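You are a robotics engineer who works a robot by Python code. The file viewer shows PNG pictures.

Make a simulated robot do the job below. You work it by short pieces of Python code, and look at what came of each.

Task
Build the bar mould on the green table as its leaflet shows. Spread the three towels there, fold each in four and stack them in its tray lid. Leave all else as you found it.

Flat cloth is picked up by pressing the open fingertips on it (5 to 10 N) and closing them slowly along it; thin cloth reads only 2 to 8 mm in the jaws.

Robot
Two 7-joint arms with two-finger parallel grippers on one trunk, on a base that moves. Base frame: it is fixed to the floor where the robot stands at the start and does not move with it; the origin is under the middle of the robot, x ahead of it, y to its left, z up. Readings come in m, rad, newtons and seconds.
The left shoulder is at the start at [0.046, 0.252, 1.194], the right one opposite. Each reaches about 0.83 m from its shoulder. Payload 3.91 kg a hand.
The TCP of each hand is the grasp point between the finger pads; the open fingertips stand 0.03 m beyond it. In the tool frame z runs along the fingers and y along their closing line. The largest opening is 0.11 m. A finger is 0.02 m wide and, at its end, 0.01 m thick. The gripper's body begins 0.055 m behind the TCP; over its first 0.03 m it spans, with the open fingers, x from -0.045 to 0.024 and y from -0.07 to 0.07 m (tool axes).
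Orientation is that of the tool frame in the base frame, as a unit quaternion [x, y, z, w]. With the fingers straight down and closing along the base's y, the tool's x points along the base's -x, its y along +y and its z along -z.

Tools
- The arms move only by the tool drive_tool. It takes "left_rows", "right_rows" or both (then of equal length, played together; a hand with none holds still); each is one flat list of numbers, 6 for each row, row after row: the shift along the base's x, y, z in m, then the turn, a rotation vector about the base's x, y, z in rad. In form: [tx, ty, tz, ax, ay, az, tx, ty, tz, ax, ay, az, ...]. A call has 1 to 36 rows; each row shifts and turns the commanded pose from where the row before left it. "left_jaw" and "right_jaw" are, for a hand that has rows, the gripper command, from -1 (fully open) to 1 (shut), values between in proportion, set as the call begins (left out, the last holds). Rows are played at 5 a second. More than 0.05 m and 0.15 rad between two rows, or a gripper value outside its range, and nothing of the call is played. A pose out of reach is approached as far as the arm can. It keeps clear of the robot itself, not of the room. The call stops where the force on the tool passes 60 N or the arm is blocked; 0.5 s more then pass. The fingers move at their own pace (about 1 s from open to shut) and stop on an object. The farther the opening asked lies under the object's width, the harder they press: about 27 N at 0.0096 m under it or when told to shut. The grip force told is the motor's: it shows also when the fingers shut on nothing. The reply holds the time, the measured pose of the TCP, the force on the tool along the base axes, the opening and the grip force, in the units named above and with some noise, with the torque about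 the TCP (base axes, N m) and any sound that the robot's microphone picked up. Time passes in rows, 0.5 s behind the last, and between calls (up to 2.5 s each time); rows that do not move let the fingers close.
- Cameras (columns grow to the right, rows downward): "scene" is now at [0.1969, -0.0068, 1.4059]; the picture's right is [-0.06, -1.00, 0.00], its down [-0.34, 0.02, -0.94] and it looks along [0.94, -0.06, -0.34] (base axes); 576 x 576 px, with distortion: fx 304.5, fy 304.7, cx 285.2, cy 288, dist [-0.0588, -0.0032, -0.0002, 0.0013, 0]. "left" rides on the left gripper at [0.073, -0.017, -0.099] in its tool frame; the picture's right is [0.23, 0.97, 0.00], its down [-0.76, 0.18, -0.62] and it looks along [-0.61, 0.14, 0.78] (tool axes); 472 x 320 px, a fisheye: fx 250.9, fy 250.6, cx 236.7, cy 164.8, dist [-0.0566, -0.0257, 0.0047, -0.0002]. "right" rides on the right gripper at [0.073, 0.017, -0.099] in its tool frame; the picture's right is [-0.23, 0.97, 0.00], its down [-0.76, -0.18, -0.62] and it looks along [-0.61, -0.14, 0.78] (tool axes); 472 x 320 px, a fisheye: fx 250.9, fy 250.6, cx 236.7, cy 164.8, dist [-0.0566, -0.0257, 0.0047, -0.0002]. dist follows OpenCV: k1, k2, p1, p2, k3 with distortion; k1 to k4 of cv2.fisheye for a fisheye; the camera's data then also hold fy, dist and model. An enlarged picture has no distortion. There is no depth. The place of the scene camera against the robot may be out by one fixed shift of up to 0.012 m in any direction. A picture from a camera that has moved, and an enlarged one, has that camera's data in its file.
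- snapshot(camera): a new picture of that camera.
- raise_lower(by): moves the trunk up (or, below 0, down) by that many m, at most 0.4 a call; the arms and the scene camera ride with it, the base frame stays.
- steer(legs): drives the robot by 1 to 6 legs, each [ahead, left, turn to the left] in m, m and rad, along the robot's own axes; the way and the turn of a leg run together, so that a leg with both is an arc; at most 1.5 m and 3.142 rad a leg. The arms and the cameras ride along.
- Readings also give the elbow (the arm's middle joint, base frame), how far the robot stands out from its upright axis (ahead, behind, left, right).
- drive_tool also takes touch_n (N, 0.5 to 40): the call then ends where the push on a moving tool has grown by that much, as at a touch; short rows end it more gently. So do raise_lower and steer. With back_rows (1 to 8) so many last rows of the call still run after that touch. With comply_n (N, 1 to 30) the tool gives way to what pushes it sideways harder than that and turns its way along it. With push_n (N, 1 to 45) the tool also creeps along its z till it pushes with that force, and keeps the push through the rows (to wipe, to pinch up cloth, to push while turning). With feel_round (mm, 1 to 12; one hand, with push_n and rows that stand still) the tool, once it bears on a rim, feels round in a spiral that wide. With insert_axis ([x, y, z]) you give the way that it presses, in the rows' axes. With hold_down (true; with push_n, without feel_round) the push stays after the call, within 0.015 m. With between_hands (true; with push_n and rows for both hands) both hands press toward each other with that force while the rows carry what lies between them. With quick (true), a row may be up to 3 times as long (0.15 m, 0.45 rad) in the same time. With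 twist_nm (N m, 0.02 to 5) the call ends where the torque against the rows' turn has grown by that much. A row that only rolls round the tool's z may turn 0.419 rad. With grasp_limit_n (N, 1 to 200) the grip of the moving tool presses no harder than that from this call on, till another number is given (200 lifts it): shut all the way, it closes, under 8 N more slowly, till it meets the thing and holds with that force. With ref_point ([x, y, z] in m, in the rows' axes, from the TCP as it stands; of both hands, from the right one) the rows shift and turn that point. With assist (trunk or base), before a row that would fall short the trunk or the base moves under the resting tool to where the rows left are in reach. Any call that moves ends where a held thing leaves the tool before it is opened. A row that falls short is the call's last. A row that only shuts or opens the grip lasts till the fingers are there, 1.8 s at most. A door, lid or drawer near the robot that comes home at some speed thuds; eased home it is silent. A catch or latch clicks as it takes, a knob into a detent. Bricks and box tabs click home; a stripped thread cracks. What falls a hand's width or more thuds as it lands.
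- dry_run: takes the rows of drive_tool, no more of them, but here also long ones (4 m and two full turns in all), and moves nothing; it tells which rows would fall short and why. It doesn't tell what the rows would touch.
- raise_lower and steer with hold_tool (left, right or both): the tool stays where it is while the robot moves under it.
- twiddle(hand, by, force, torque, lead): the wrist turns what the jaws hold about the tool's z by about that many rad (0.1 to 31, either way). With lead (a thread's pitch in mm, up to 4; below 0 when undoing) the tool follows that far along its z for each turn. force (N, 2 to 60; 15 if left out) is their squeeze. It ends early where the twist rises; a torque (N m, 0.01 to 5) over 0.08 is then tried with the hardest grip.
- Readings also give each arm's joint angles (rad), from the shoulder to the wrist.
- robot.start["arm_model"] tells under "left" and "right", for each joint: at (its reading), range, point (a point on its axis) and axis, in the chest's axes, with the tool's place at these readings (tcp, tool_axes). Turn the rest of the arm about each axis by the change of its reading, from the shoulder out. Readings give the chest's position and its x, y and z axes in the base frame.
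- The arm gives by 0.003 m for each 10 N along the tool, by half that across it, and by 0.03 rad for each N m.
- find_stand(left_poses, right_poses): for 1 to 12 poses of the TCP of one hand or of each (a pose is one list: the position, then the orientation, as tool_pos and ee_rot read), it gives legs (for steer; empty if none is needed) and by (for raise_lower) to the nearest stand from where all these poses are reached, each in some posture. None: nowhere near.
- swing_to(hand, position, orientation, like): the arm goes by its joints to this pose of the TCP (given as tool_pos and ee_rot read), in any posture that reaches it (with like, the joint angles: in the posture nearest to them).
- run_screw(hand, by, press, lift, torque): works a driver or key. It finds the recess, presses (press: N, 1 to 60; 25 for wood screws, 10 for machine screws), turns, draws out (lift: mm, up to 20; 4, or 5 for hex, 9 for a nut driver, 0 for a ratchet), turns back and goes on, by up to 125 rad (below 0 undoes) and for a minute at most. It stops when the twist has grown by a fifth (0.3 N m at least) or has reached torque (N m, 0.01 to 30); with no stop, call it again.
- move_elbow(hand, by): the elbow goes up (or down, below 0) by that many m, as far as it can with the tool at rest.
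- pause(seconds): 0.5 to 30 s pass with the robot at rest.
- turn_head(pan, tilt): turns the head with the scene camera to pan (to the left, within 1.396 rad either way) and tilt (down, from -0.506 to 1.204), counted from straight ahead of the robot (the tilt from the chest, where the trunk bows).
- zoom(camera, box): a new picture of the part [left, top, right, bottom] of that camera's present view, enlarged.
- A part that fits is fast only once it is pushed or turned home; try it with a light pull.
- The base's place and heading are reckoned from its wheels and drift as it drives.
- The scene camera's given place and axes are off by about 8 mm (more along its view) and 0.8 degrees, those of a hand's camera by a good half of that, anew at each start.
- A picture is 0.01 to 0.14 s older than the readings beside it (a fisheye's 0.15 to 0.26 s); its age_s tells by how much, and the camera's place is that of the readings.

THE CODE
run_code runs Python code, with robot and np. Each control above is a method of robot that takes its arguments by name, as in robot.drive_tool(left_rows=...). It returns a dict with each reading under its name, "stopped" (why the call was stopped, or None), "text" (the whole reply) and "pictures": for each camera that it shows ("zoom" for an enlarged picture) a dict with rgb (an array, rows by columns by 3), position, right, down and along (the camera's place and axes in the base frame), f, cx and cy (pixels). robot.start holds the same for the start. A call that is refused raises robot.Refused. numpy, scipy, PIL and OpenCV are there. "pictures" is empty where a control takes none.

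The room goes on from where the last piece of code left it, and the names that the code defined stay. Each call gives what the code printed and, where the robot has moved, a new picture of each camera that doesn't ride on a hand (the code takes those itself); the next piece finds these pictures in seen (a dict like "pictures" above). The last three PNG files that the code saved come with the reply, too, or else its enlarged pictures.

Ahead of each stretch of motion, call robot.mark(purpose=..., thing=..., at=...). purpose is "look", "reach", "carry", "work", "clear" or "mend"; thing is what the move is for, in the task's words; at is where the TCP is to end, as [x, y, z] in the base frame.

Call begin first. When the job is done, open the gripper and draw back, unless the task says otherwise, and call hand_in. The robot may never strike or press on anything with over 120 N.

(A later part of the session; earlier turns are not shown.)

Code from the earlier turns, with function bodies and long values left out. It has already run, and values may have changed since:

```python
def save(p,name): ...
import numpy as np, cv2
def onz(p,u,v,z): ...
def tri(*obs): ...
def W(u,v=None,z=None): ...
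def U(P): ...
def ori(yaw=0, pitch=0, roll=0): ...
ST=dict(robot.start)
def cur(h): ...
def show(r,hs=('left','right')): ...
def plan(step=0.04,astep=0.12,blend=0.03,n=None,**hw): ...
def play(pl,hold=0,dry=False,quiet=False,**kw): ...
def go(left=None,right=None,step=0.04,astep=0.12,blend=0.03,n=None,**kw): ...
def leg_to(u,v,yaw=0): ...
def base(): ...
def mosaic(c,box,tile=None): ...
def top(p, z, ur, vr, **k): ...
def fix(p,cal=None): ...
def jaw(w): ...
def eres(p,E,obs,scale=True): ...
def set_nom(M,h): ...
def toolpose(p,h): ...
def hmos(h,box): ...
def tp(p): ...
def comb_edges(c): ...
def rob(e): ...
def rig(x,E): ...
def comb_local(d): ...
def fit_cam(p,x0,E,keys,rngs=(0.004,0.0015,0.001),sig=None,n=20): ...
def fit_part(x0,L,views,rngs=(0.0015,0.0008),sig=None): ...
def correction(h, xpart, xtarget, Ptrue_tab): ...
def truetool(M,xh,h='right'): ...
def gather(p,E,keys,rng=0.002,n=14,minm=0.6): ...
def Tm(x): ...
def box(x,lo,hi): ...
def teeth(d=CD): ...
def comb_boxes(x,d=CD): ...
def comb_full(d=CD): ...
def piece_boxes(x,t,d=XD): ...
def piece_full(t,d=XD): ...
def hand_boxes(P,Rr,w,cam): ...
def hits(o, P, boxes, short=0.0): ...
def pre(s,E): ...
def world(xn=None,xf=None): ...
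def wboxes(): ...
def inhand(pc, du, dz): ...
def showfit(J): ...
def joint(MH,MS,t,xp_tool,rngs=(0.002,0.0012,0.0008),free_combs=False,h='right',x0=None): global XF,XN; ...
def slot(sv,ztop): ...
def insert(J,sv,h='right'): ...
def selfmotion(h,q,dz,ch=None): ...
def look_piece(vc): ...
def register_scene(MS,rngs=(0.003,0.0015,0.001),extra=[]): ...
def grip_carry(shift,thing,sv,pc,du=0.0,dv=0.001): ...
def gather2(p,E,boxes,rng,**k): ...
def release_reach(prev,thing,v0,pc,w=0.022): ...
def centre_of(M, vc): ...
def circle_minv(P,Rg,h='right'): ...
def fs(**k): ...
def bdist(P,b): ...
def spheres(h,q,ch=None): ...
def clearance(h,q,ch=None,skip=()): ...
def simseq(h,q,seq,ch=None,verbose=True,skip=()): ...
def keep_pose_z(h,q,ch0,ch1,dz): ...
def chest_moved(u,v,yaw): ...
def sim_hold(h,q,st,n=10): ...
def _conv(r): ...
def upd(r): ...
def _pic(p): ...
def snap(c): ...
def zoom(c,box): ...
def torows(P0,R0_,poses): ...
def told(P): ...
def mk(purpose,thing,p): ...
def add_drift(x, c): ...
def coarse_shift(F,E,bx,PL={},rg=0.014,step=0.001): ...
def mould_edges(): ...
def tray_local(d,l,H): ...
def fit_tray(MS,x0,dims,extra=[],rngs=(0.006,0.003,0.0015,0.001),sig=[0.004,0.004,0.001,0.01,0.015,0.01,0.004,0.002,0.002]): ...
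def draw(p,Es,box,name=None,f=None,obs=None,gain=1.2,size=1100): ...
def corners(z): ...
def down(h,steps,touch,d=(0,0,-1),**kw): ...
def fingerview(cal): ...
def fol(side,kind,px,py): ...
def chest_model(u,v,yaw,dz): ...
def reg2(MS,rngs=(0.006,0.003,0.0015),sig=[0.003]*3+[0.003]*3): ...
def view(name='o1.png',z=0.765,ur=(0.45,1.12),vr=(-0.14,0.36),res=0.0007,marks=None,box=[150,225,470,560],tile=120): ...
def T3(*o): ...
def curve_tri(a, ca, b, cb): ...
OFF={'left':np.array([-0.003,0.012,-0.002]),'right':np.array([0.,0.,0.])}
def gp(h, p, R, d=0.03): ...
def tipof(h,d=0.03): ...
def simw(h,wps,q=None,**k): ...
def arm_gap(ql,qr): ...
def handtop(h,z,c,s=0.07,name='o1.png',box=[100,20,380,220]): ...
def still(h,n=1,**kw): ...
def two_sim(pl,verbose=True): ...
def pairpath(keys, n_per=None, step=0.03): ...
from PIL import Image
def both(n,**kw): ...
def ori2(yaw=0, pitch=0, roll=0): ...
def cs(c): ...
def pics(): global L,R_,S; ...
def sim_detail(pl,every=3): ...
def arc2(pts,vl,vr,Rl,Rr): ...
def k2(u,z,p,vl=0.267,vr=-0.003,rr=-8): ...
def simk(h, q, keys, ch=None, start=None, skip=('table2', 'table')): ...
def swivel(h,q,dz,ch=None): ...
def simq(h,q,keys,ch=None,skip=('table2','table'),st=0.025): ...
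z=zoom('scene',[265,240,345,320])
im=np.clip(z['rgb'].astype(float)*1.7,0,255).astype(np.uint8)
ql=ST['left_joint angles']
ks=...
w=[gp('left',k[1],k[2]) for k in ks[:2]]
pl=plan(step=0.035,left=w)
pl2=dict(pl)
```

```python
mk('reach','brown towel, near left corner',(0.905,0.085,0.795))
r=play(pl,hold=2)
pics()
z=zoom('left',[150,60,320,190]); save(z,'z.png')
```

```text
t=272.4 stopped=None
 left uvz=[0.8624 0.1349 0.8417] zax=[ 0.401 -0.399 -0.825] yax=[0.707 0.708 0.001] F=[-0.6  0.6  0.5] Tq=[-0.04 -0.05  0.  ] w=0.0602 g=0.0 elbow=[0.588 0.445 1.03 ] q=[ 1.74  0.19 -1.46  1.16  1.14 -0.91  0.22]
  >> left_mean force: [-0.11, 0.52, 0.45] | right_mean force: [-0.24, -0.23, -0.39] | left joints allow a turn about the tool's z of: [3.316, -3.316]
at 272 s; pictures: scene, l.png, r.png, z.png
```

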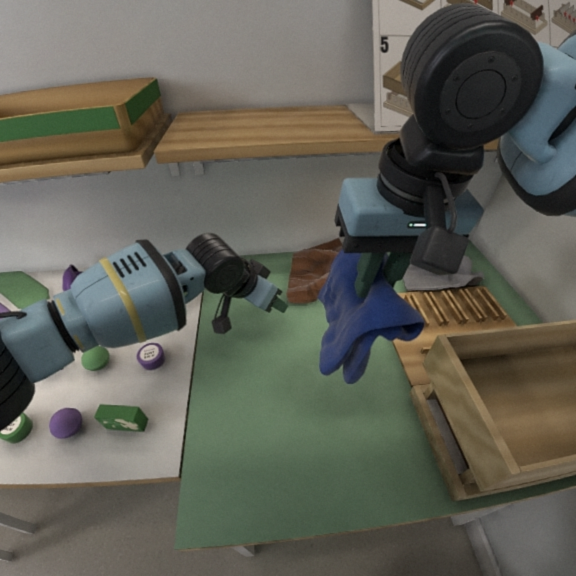

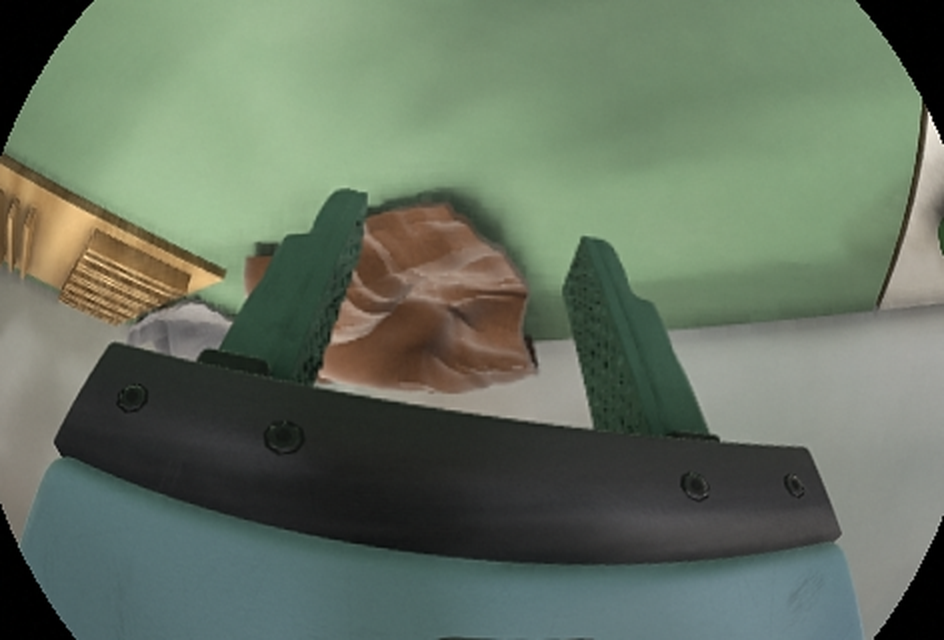

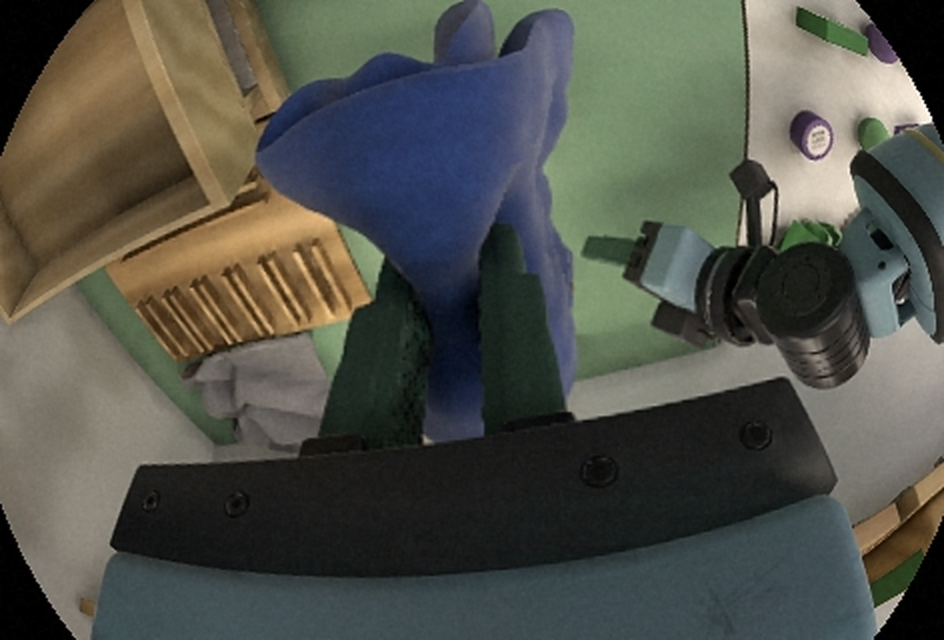

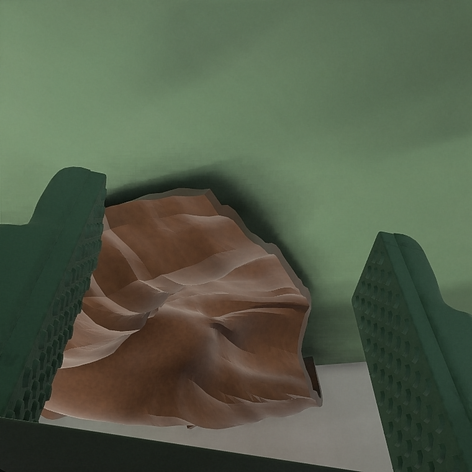

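```python
z=zoom('left',[175,80,280,185]); Image.fromarray(np.rot90(np.clip(z['rgb']*1.5,0,255).astype(np.uint8),2)).resize((944,944),Image.LANCZOS).save('z.png')
P,e=tri((L,222.5,102),(S,288.8,302.5)); print(U(P),e)
print(U(onz(L,222.5,102,0.765)),U(onz(S,288.8,302.5,0.765)))
print(U(L['position']))
```

```text
[0.8916 0.0947 0.784 ] [0.0021, 0.0021]
[0.9177 0.0724 0.765 ] [0.9066 0.0925 0.765 ]
[0.7774 0.2015 0.8814]
at 272 s; pictures: z.png
```

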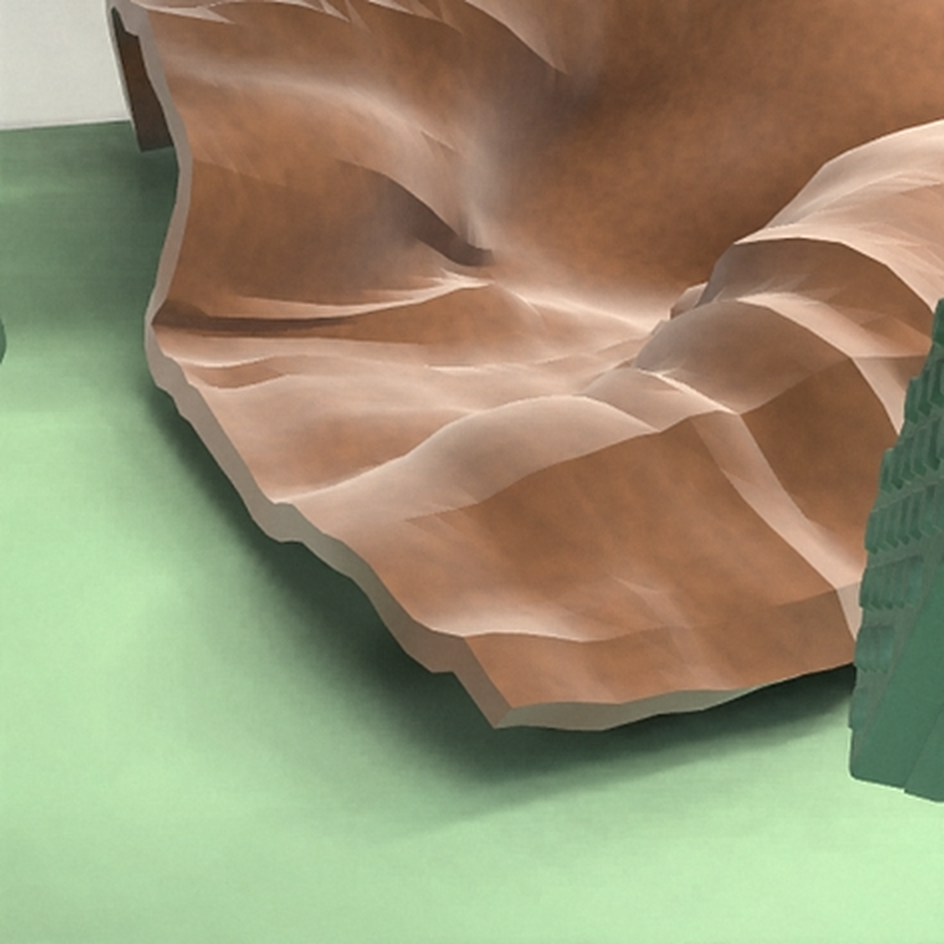

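```python
def off(p,h):
    q=dict(p); q['position']=np.array(p['position'])+W(OFF[h]); return q
P,e=tri((off(L,'left'),222.5,102),(S,288.8,302.5)); E=U(P); print(E,e)
tip=np.array([E[0]+0.02,E[1]-0.02,0.773]); print(tip)
w=[gp('left',tip+[-0.018,0.018,0.022],ori(-45,37)),gp('left',tip,ori(-45,38))]
pl=plan(step=0.02,left=w); sim_detail(pl,2)
r=play(pl,hold=2,left_jaw=jaw(0.07))
z=zoom('left',[150,40,320,210]); Image.fromarray(np.rot90(np.clip(z['rgb']*1.5,0,255).astype(np.uint8),2)).resize((944,944),Image.LANCZOS).save('z.png')
```

```text
[0.9037 0.0932 0.7702] [0.0015, 0.0015]
[0.9237 0.0732 0.773 ]
0  | l el [0.59 0.43 1.03] q [ 1.7  0.2 -1.5  1.1  1.1 -0.9  0.2] (0.076, 'wrist', 'shelf')
2  | l el [0.59 0.39 1.02] q [ 1.7  0.  -1.4  0.9  1.2 -0.8  0.1] (0.079, 'wrist', 'shelf')
4  | l el [0.58 0.33 1.02] q [ 1.7 -0.2 -1.4  0.5  1.3 -0.7 -0.2] (0.09, 'wrist', 'shelf')
5  | l el [0.57 0.3  1.03] q [ 1.7 -0.3 -1.3  0.3  1.3 -0.7 -0.3] (0.094, 'wrist', 'shelf')
t=274.1 stopped=None
 left uvz=[0.9139 0.0742 0.7985] zax=[ 0.434 -0.437 -0.788] yax=[ 0.709  0.705 -0.001] F=[-0.6  0.5  0.4] Tq=[-0.04 -0.05  0.01] w=0.0701 g=0.1 elbow=[0.567 0.295 1.028] q=[ 1.7  -0.27 -1.31  0.3   1.34 -0.71 -0.33]
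  >> left_mean force: [-0.28, 0.64, 0.51] | right_mean force: [-0.03, -0.18, -0.31] | left joints allow a turn about the tool's z of: [2.618, -3.316]
at 274 s; pictures: scene, z.png
```

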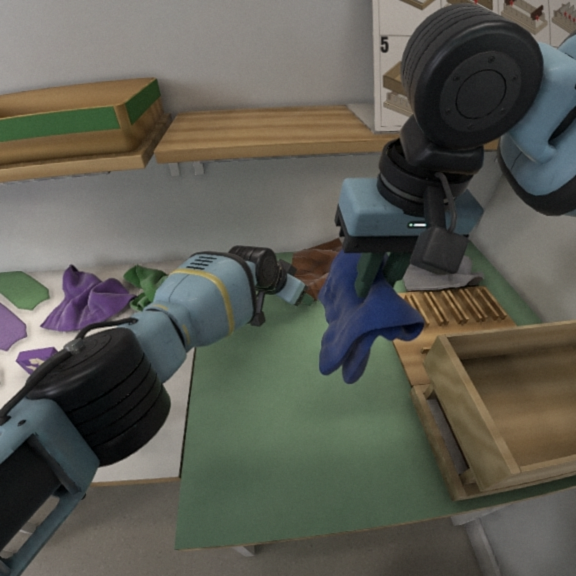

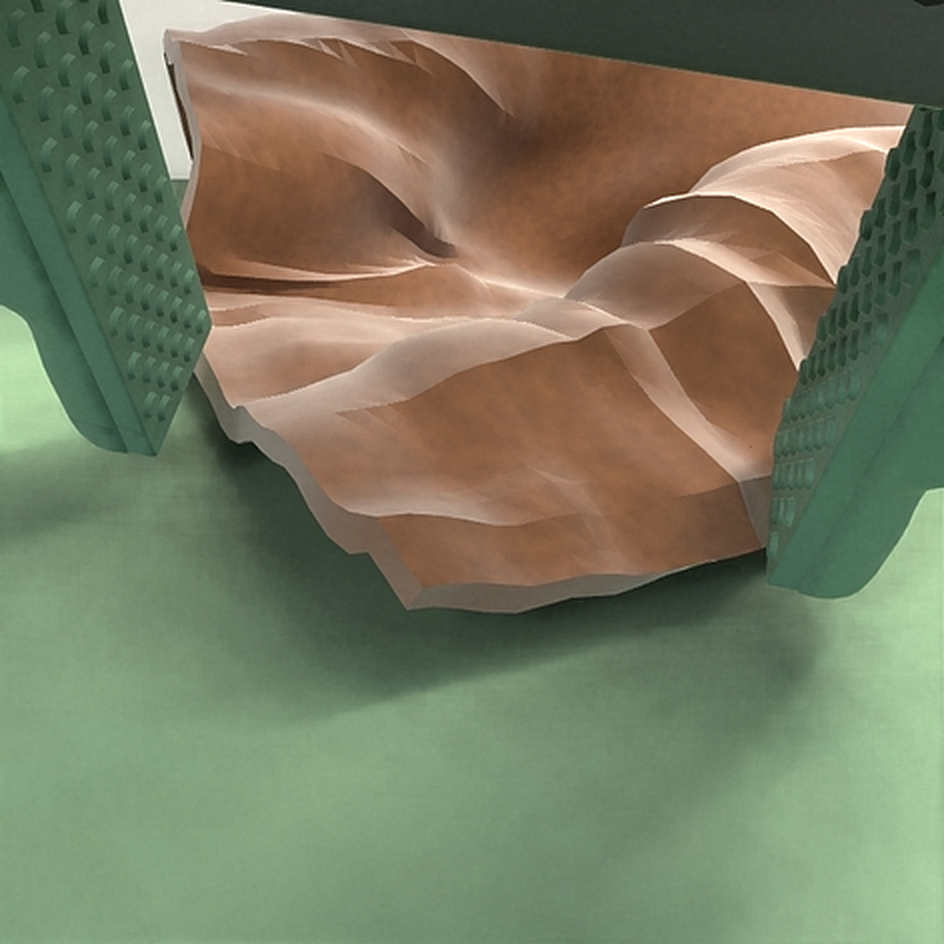

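```python
r=down('left',[0.003,0.002,0.002],3,d=(-0.3,0.3,-0.9)); print(tipof('left'))
r=still('left',5,left_jaw=1)
z=zoom('left',[150,40,320,210]); Image.fromarray(np.rot90(np.clip(z['rgb']*1.5,0,255).astype(np.uint8),2)).resize((944,944),Image.LANCZOS).save('z.png')
```

```text
t=275.7 stopped=stopped in row 3 (left hand): the force on the tool changed by as much as was asked; the commanded pose now lies on the row's line, as far along as the tool got
 left uvz=[0.9124 0.0761 0.7932] zax=[ 0.434 -0.437 -0.788] yax=[ 0.709  0.705 -0.001] F=[-0.8 -0.1  1.4] Tq=[-0.   -0.03  0.03] w=0.0701 g=0.1 elbow=[0.567 0.298 1.024] q=[ 1.69 -0.26 -1.32  0.32  1.33 -0.7  -0.32]
  >> left joints allow a turn about the tool's z of: [2.618, -3.316] | stopped in row 3 (left hand): the force on the tool changed by as much as was asked; the commanded pose now lies on the row's line, as far along as the tool got
[0.9225 0.0749 0.7676]
t=278.2 stopped=None
 left uvz=[0.9121 0.0758 0.7933] zax=[ 0.439 -0.439 -0.784] yax=[0.709 0.705 0.002] F=[-0.6  0.5  0.8] Tq=[-0.02 -0.02  0.01] w=0.0051 g=19.1 elbow=[0.568 0.305 1.022] q=[ 1.68 -0.24 -1.33  0.36  1.31 -0.7  -0.28]
  >> left_mean force: [-0.43, 0.57, 0.96] | right_mean force: [-0.13, -0.25, -0.41] | left joints allow a turn about the tool's z of: [2.618, -3.316]
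at 278 s; pictures: scene, z.png
```

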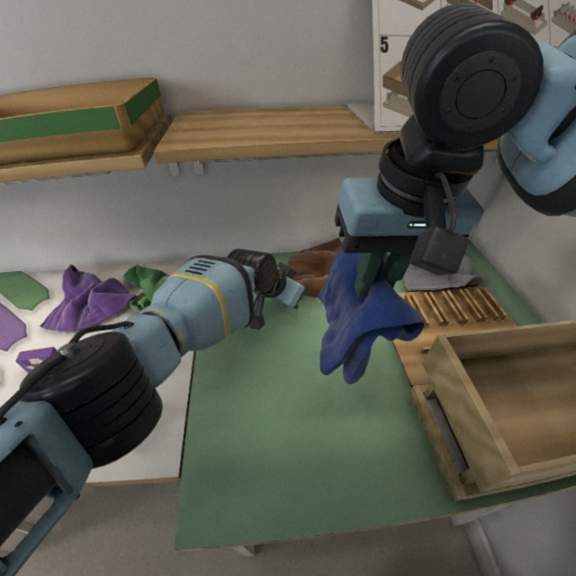

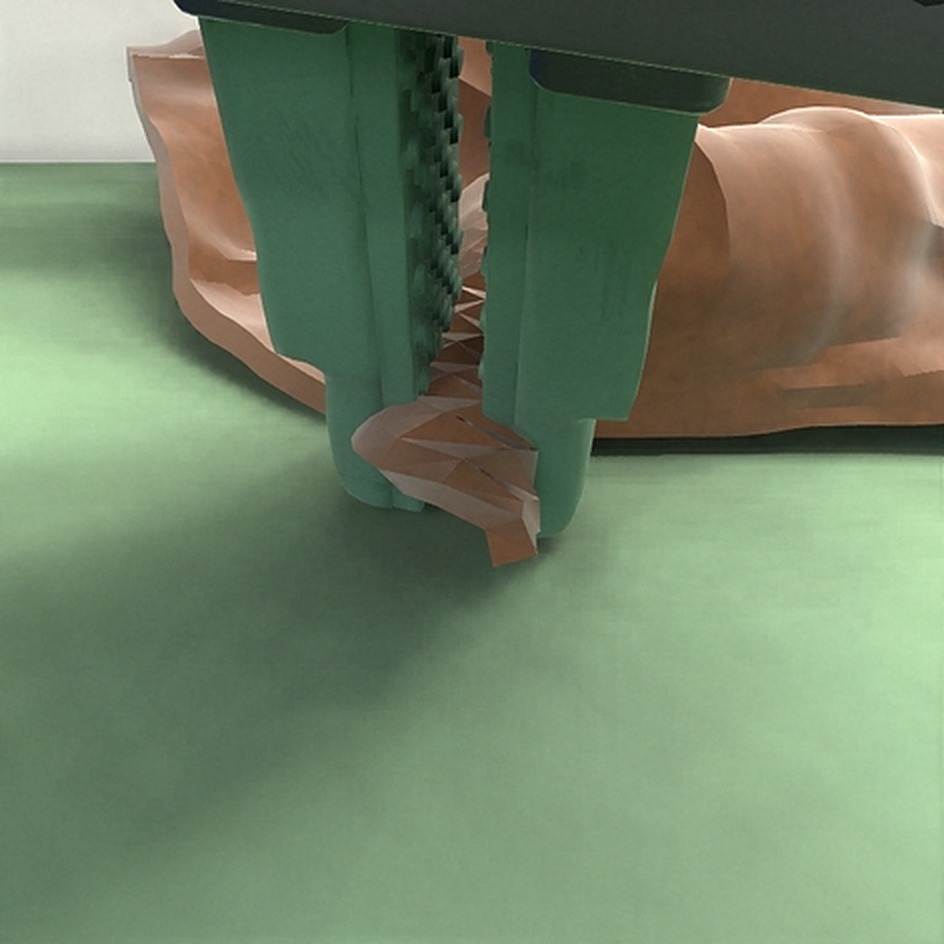

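```python
r=go(left=[gp('left',(0.912,0.083,0.785),ori(-45,38))],step=0.02,quiet=True)
mk('carry','folded blue towel',(0.572,-0.28,0.905))
lg=leg_to(0.19,0.22,0); print(lg)
r=upd(robot.steer(legs=[lg] if not isinstance(lg[0],(list,tuple)) else lg)); show(r,['left','right']); print(base())
```

```text
[-0.01638723444598763, 0.060839772976291014, 0.0008098284217963325]
t=280.8 stopped=None
 left uvz=[0.8858 0.1454 0.8105] zax=[ 0.434 -0.437 -0.788] yax=[ 0.708  0.706 -0.001] F=[-0.3  0.7  0.8] Tq=[-0.03  0.01 -0.02] w=0.0051 g=19.0 elbow=[0.563 0.414 1.018] q=[ 1.69 -0.09 -1.39  0.67  1.22 -0.76 -0.05]
 right uvz=[0.6385 0.0783 1.0656] zax=[ 0.139  0.052 -0.989] yax=[-0.003  0.999  0.052] F=[-0.4 -0.2  0.2] Tq=[-0.04 -0.04 -0.01] w=0.0163 g=27.0 elbow=[ 0.527 -0.219  1.179] q=[ 2.21  0.68 -1.36  2.02  1.7  -1.71  1.36]
base uv [0.1889 0.2223] yaw 0.35 out [0.72, 0.29, 0.31, 0.51] chest [0.2363 0.2194 1.1377] bow 27.5 trunk [-0.392, 0.122]
None
at 281 s; pictures: scene
```

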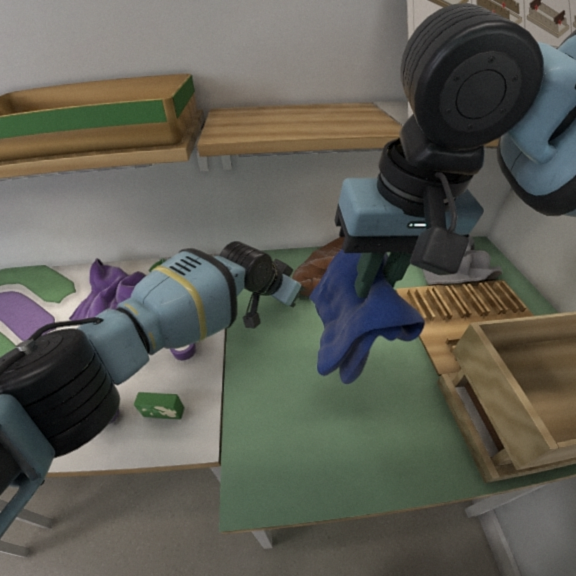

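```python
mk('look','tray lid',tuple(U(cur('right')[0])))
r=upd(robot.turn_head(pan=-0.42,tilt=0.76)); print(r['stopped'])
MS=mosaic('scene',[130,230,560,560],tile=130); G=reg2(MS)
qr=ST['right_joint angles']
lay=[('a',(0.595,-0.06,1.06),ori2(0,6,4)),('b',(0.572,-0.155,1.055),ori2(0,3,4)),('c',(0.572,-0.165,0.99),ori2(0,0,2)),('d',(0.572,-0.185,0.955),ori2(0,-2,0)),('e',(0.572,-0.26,0.89),ori2(0,-5,0)),('f',(0.572,-0.295,0.872),ori2(0,-5,0)),('up',(0.572,-0.29,0.96),ori2(0,-3,0))]
simk('right',qr,lay)
Image.fromarray(MS['rgb']).save('s.png')
```

```text
None
scene shift [-1.2 -0.1 -1.5 -4.4  0.4 -1. ] 125 7e-05
a        el [ 0.421 -0.32   1.168] q [ 2.23  1.12 -1.27  2.17  1.85 -1.8   1.1 ] clr (0.089, 'elbow', 'wallR') err 0.000 marg 0.21
b        el [ 0.345 -0.354  1.152] q [ 2.21  1.38 -1.25  2.12  1.87 -1.87  0.81] clr (0.055, 'elbow', 'wallR') err 0.000 marg 0.14
c        el [ 0.335 -0.357  1.139] q [ 2.09  1.42 -1.35  2.16  1.75 -1.77  0.77] clr (0.052, 'elbow', 'wallR') err 0.000 marg 0.16
d        el [ 0.328 -0.359  1.132] q [ 2.03  1.44 -1.4   2.14  1.67 -1.73  0.71] clr (0.05, 'elbow', 'wallR') err 0.000 marg 0.25
e        el [ 0.301 -0.364  1.125] q [ 1.92  1.52 -1.5   1.96  1.58 -1.6   0.44] clr (0.045, 'elbow', 'wallR') err 0.000 marg 0.30
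f        el [ 0.292 -0.365  1.124] q [ 1.89  1.55 -1.52  1.87  1.56 -1.55  0.33] clr (0.044, 'elbow', 'wallR') err 0.000 marg 0.42
up       el [ 0.288 -0.365  1.133] q [ 2.03  1.56 -1.39  1.9   1.64 -1.77  0.35] clr (0.044, 'elbow', 'wallR') err 0.000 marg 0.24
at 283 s; pictures: scene, s.png
```

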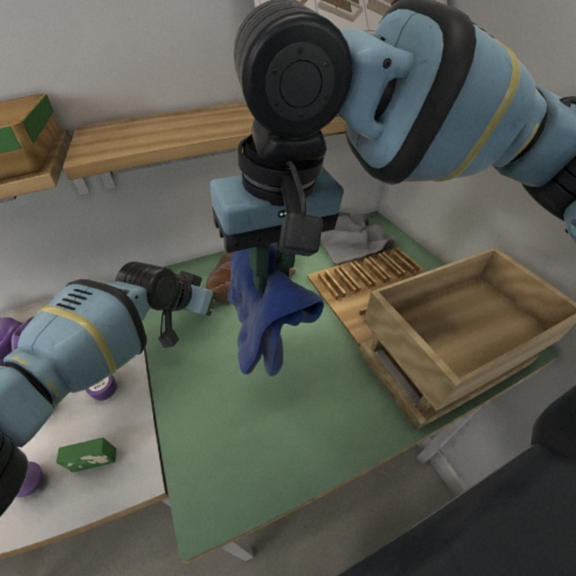

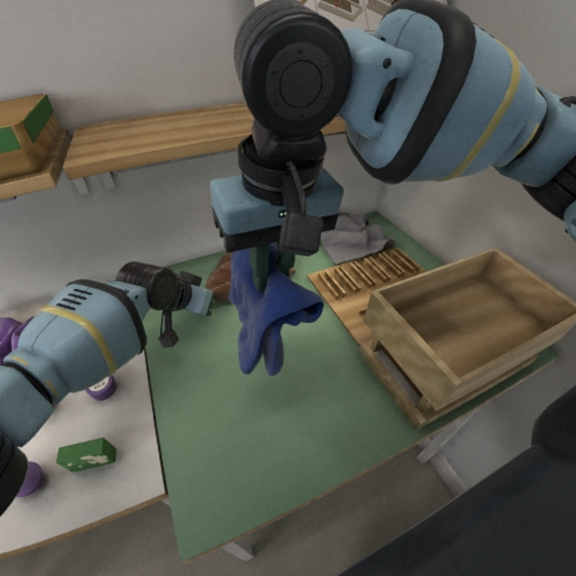

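```python
mk('carry','folded blue towel',(0.574,-0.295,0.90))
w=[gp('right',k[1],k[2]) for k in lay[:3]]
r=go(right=w,step=0.03,hold=2)
pics(); z=zoom('scene',[340,200,576,436]); save(z,'z.png')
```

```text
t=286.3 stopped=None
 right uvz=[ 0.5724 -0.1661  1.0203] zax=[ 0.001  0.035 -0.999] yax=[0.    0.999 0.035] F=[-0.  -0.2 -0.2] Tq=[ 0.03 -0.02 -0.03] w=0.0163 g=27.1 elbow=[ 0.336 -0.357  1.137] q=[ 2.05  1.42 -1.3   2.15  1.75 -1.77  0.77]
  >> left_mean force: [-0.51, 0.69, 0.91] | right_mean force: [-0.18, -0.28, -0.56] | right joints allow a turn about the tool's z of: [2.094, -3.665]
at 287 s; pictures: scene, l.png, r.png, z.png
```

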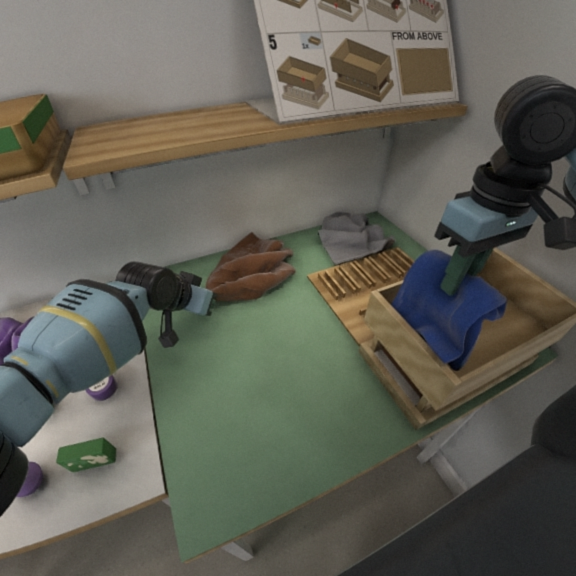

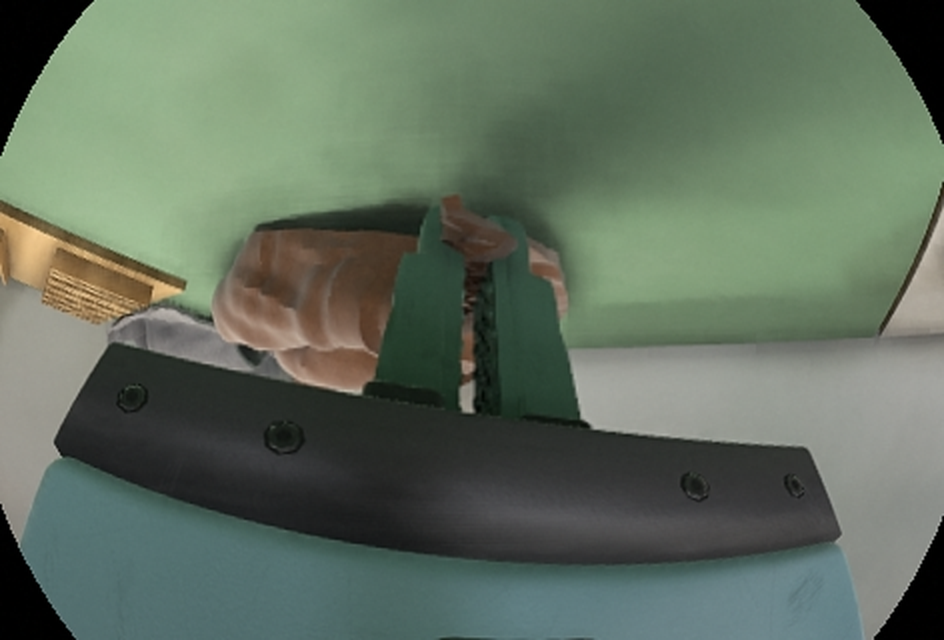

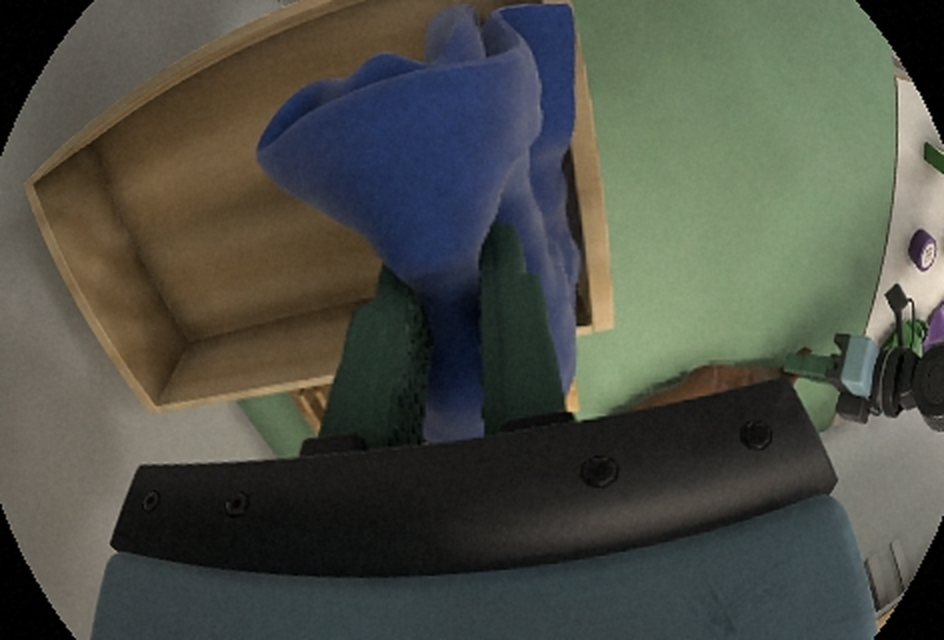

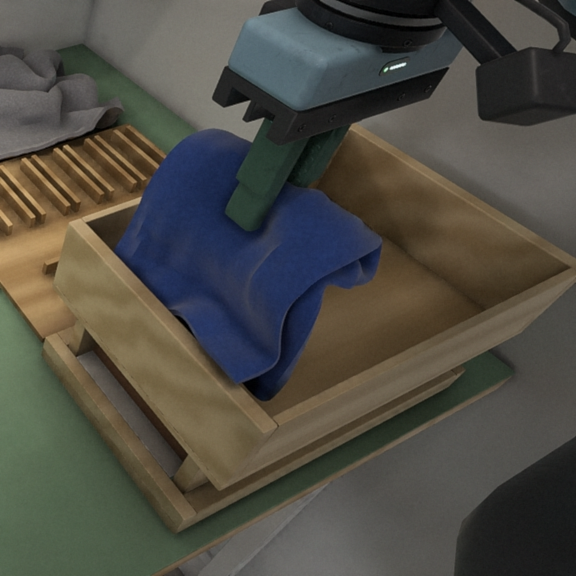

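```python
ks=[((0.573,-0.188,0.975),ori2(0,0,2)),((0.573,-0.215,0.94),ori2(0,-2,0)),((0.573,-0.27,0.892),ori2(0,-3,0)),((0.573,-0.305,0.876),ori2(0,-3,0))]
print(simq('right',ST['right_joint angles'],ks))
r=go(right=[gp('right',*k) for k in ks],step=0.018,blend=0.015,hold=2)
pics(); z=zoom('scene',[340,200,576,436]); save(z,'z.png')
```

```text
(array([ 1.8542,  1.5768, -1.4748,  1.8698,  1.5575, -1.5247,  0.296 ]), (0.043, 'elbow', 'wallR'), np.float64(0.25), np.float64(0.0), np.float64(1.75))
t=289.4 stopped=None
 right uvz=[ 0.5741 -0.3045  0.9069] zax=[-0.051  0.004 -0.999] yax=[0.004 1.    0.004] F=[-0.1  0.8  2.4] Tq=[ 0.18 -0.04 -0.01] w=0.0160 g=26.1 elbow=[ 0.283 -0.366  1.127] q=[ 1.8   1.58 -1.42  1.87  1.56 -1.52  0.3 ]
  >> left_mean force: [-0.26, 0.77, 0.94] | right_mean force: [0.16, 0.38, 2.17] | right joints allow a turn about the tool's z of: [2.618, -3.316]
at 289 s; pictures: scene, l.png, r.png, z.png
```

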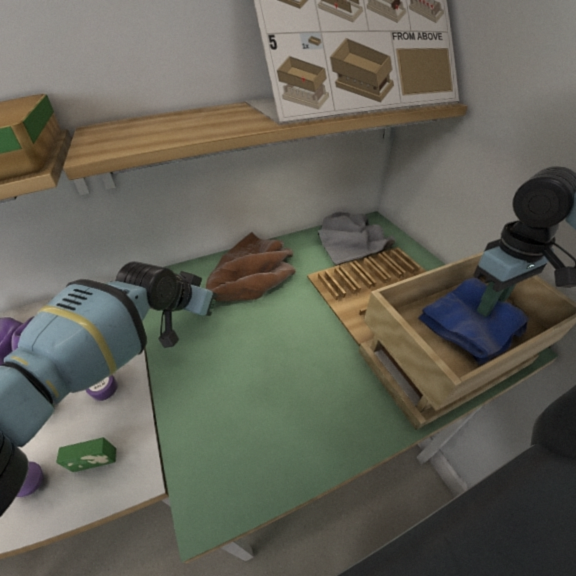

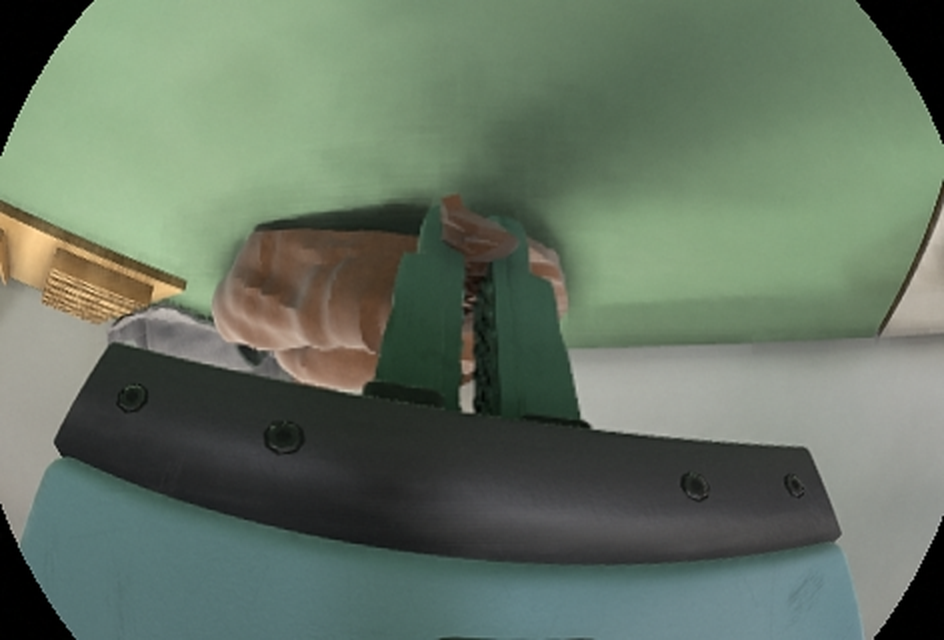

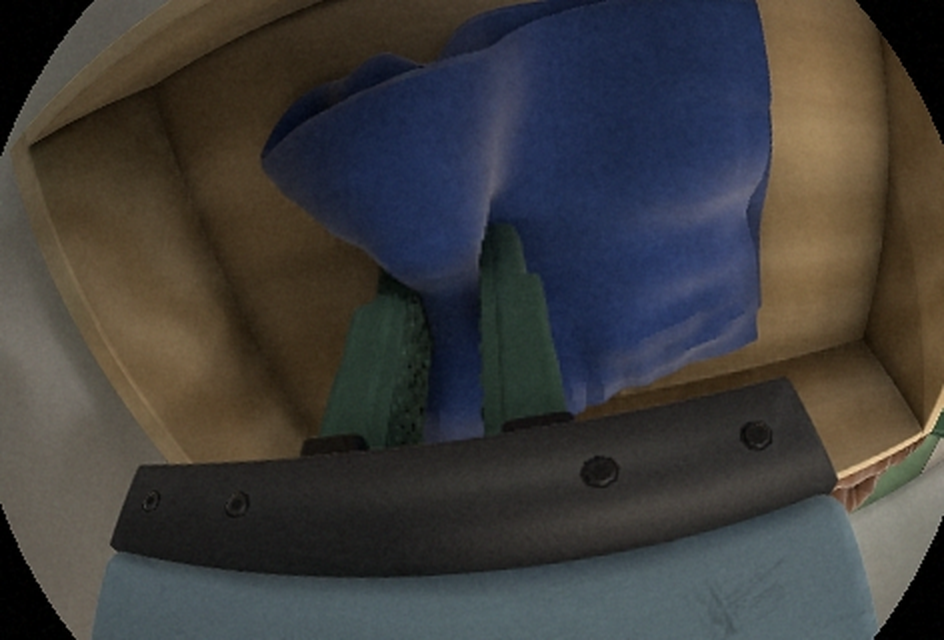

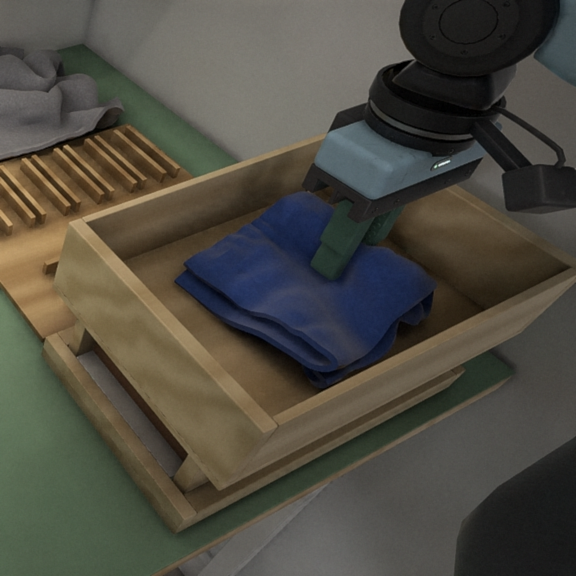

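```python
mk('clear','folded blue towel',(0.575,-0.29,1.0))
r=still('right',4,right_jaw=jaw(0.08))
ks=[((0.573,-0.305,0.91),ori2(0,-3,0)),((0.58,-0.28,0.97),ori2(0,0,2))]
r=go(right=[gp('right',*k) for k in ks],step=0.025,blend=0.015,hold=2)
pics(); z=zoom('scene',[360,230,560,430]); save(z,'z.png')
```

```text
t=291.0 stopped=None
 right uvz=[ 0.5736 -0.3048  0.9058] zax=[-0.053  0.002 -0.999] yax=[0.004 1.    0.002] F=[-0.2 -0.6  0.7] Tq=[ 0.06 -0.02 -0.01] w=0.0803 g=0.0 elbow=[ 0.283 -0.366  1.126] q=[ 1.8   1.58 -1.42  1.87  1.56 -1.52  0.3 ]
  >> left_mean force: [-0.25, 0.79, 0.97] | right_mean force: [-0.26, -0.42, 1.05] | right joints allow a turn about the tool's z of: [2.618, -3.316]
t=292.7 stopped=None
 right uvz=[ 0.5808 -0.2805  0.9999] zax=[-0.007  0.031 -0.999] yax=[-0.004  1.     0.031] F=[ 0.1 -0.2  0. ] Tq=[ 0.02 -0.    0.  ] w=0.0803 g=0.1 elbow=[ 0.289 -0.365  1.134] q=[ 1.91  1.56 -1.24  1.91  1.66 -1.74  0.36]
  >> left_mean force: [-0.24, 0.79, 0.98] | right_mean force: [-0.12, -0.17, 0.08] | right joints allow a turn about the tool's z of: [2.618, -3.316]
at 293 s; pictures: scene, l.png, r.png, z.png
```

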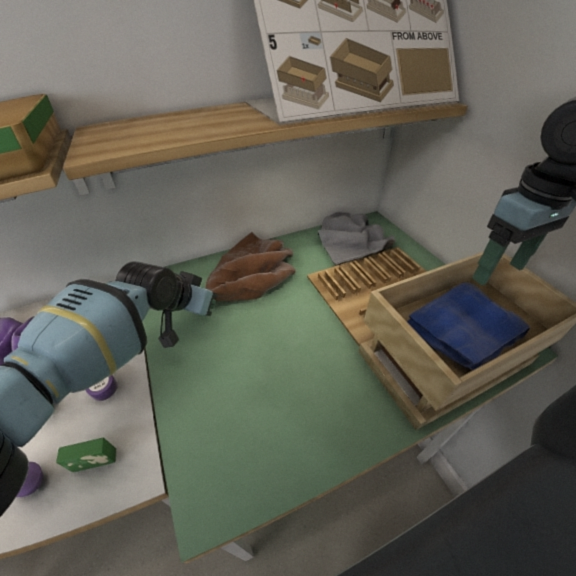

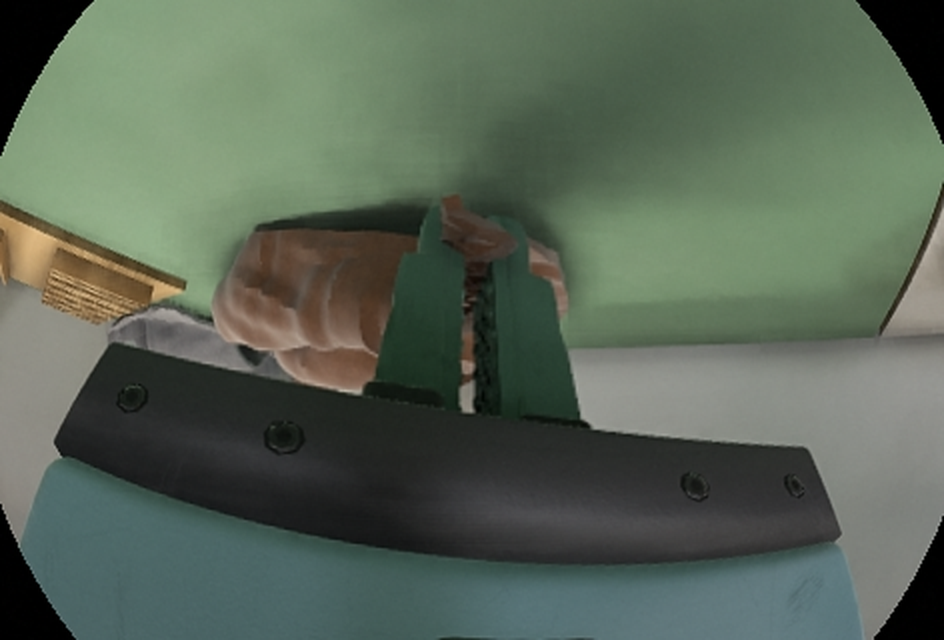

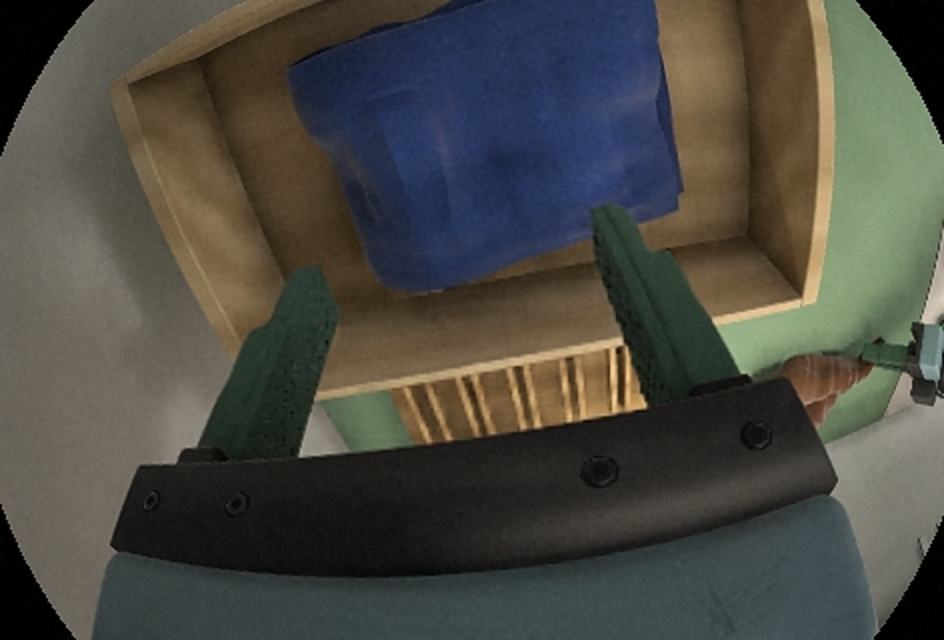

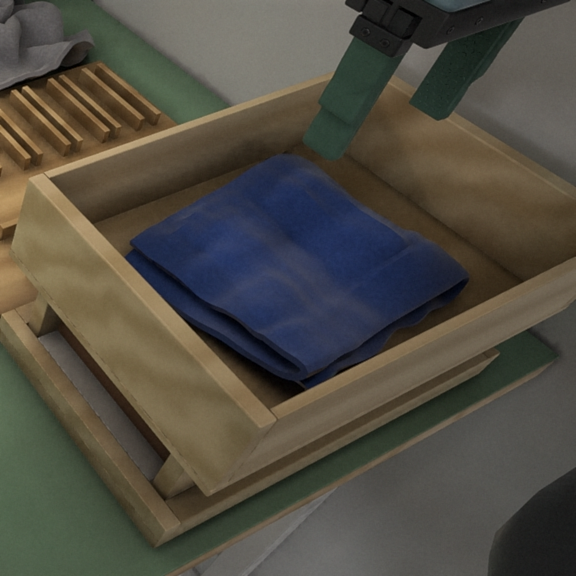

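```python
Mr=fix(hmos('right',[100,0,400,180])); top(Mr,0.872,(0.47,0.68),(-0.42,-0.10),res=0.0004,grid=0.05,gain=1.7,name='o2.png')
z=zoom('scene',[400,275,540,385]); Image.fromarray(np.clip(z['rgb']*1.8,0,255).astype(np.uint8)).resize((1000,1000),Image.LANCZOS).save('z.png')
z=zoom('scene',[200,220,305,320]); Image.fromarray(np.clip(z['rgb']*1.7,0,255).astype(np.uint8)).resize((1000,1000),Image.LANCZOS).save('z2.png')
```

```text
at 293 s; pictures: o2.png, z.png, z2.png
```

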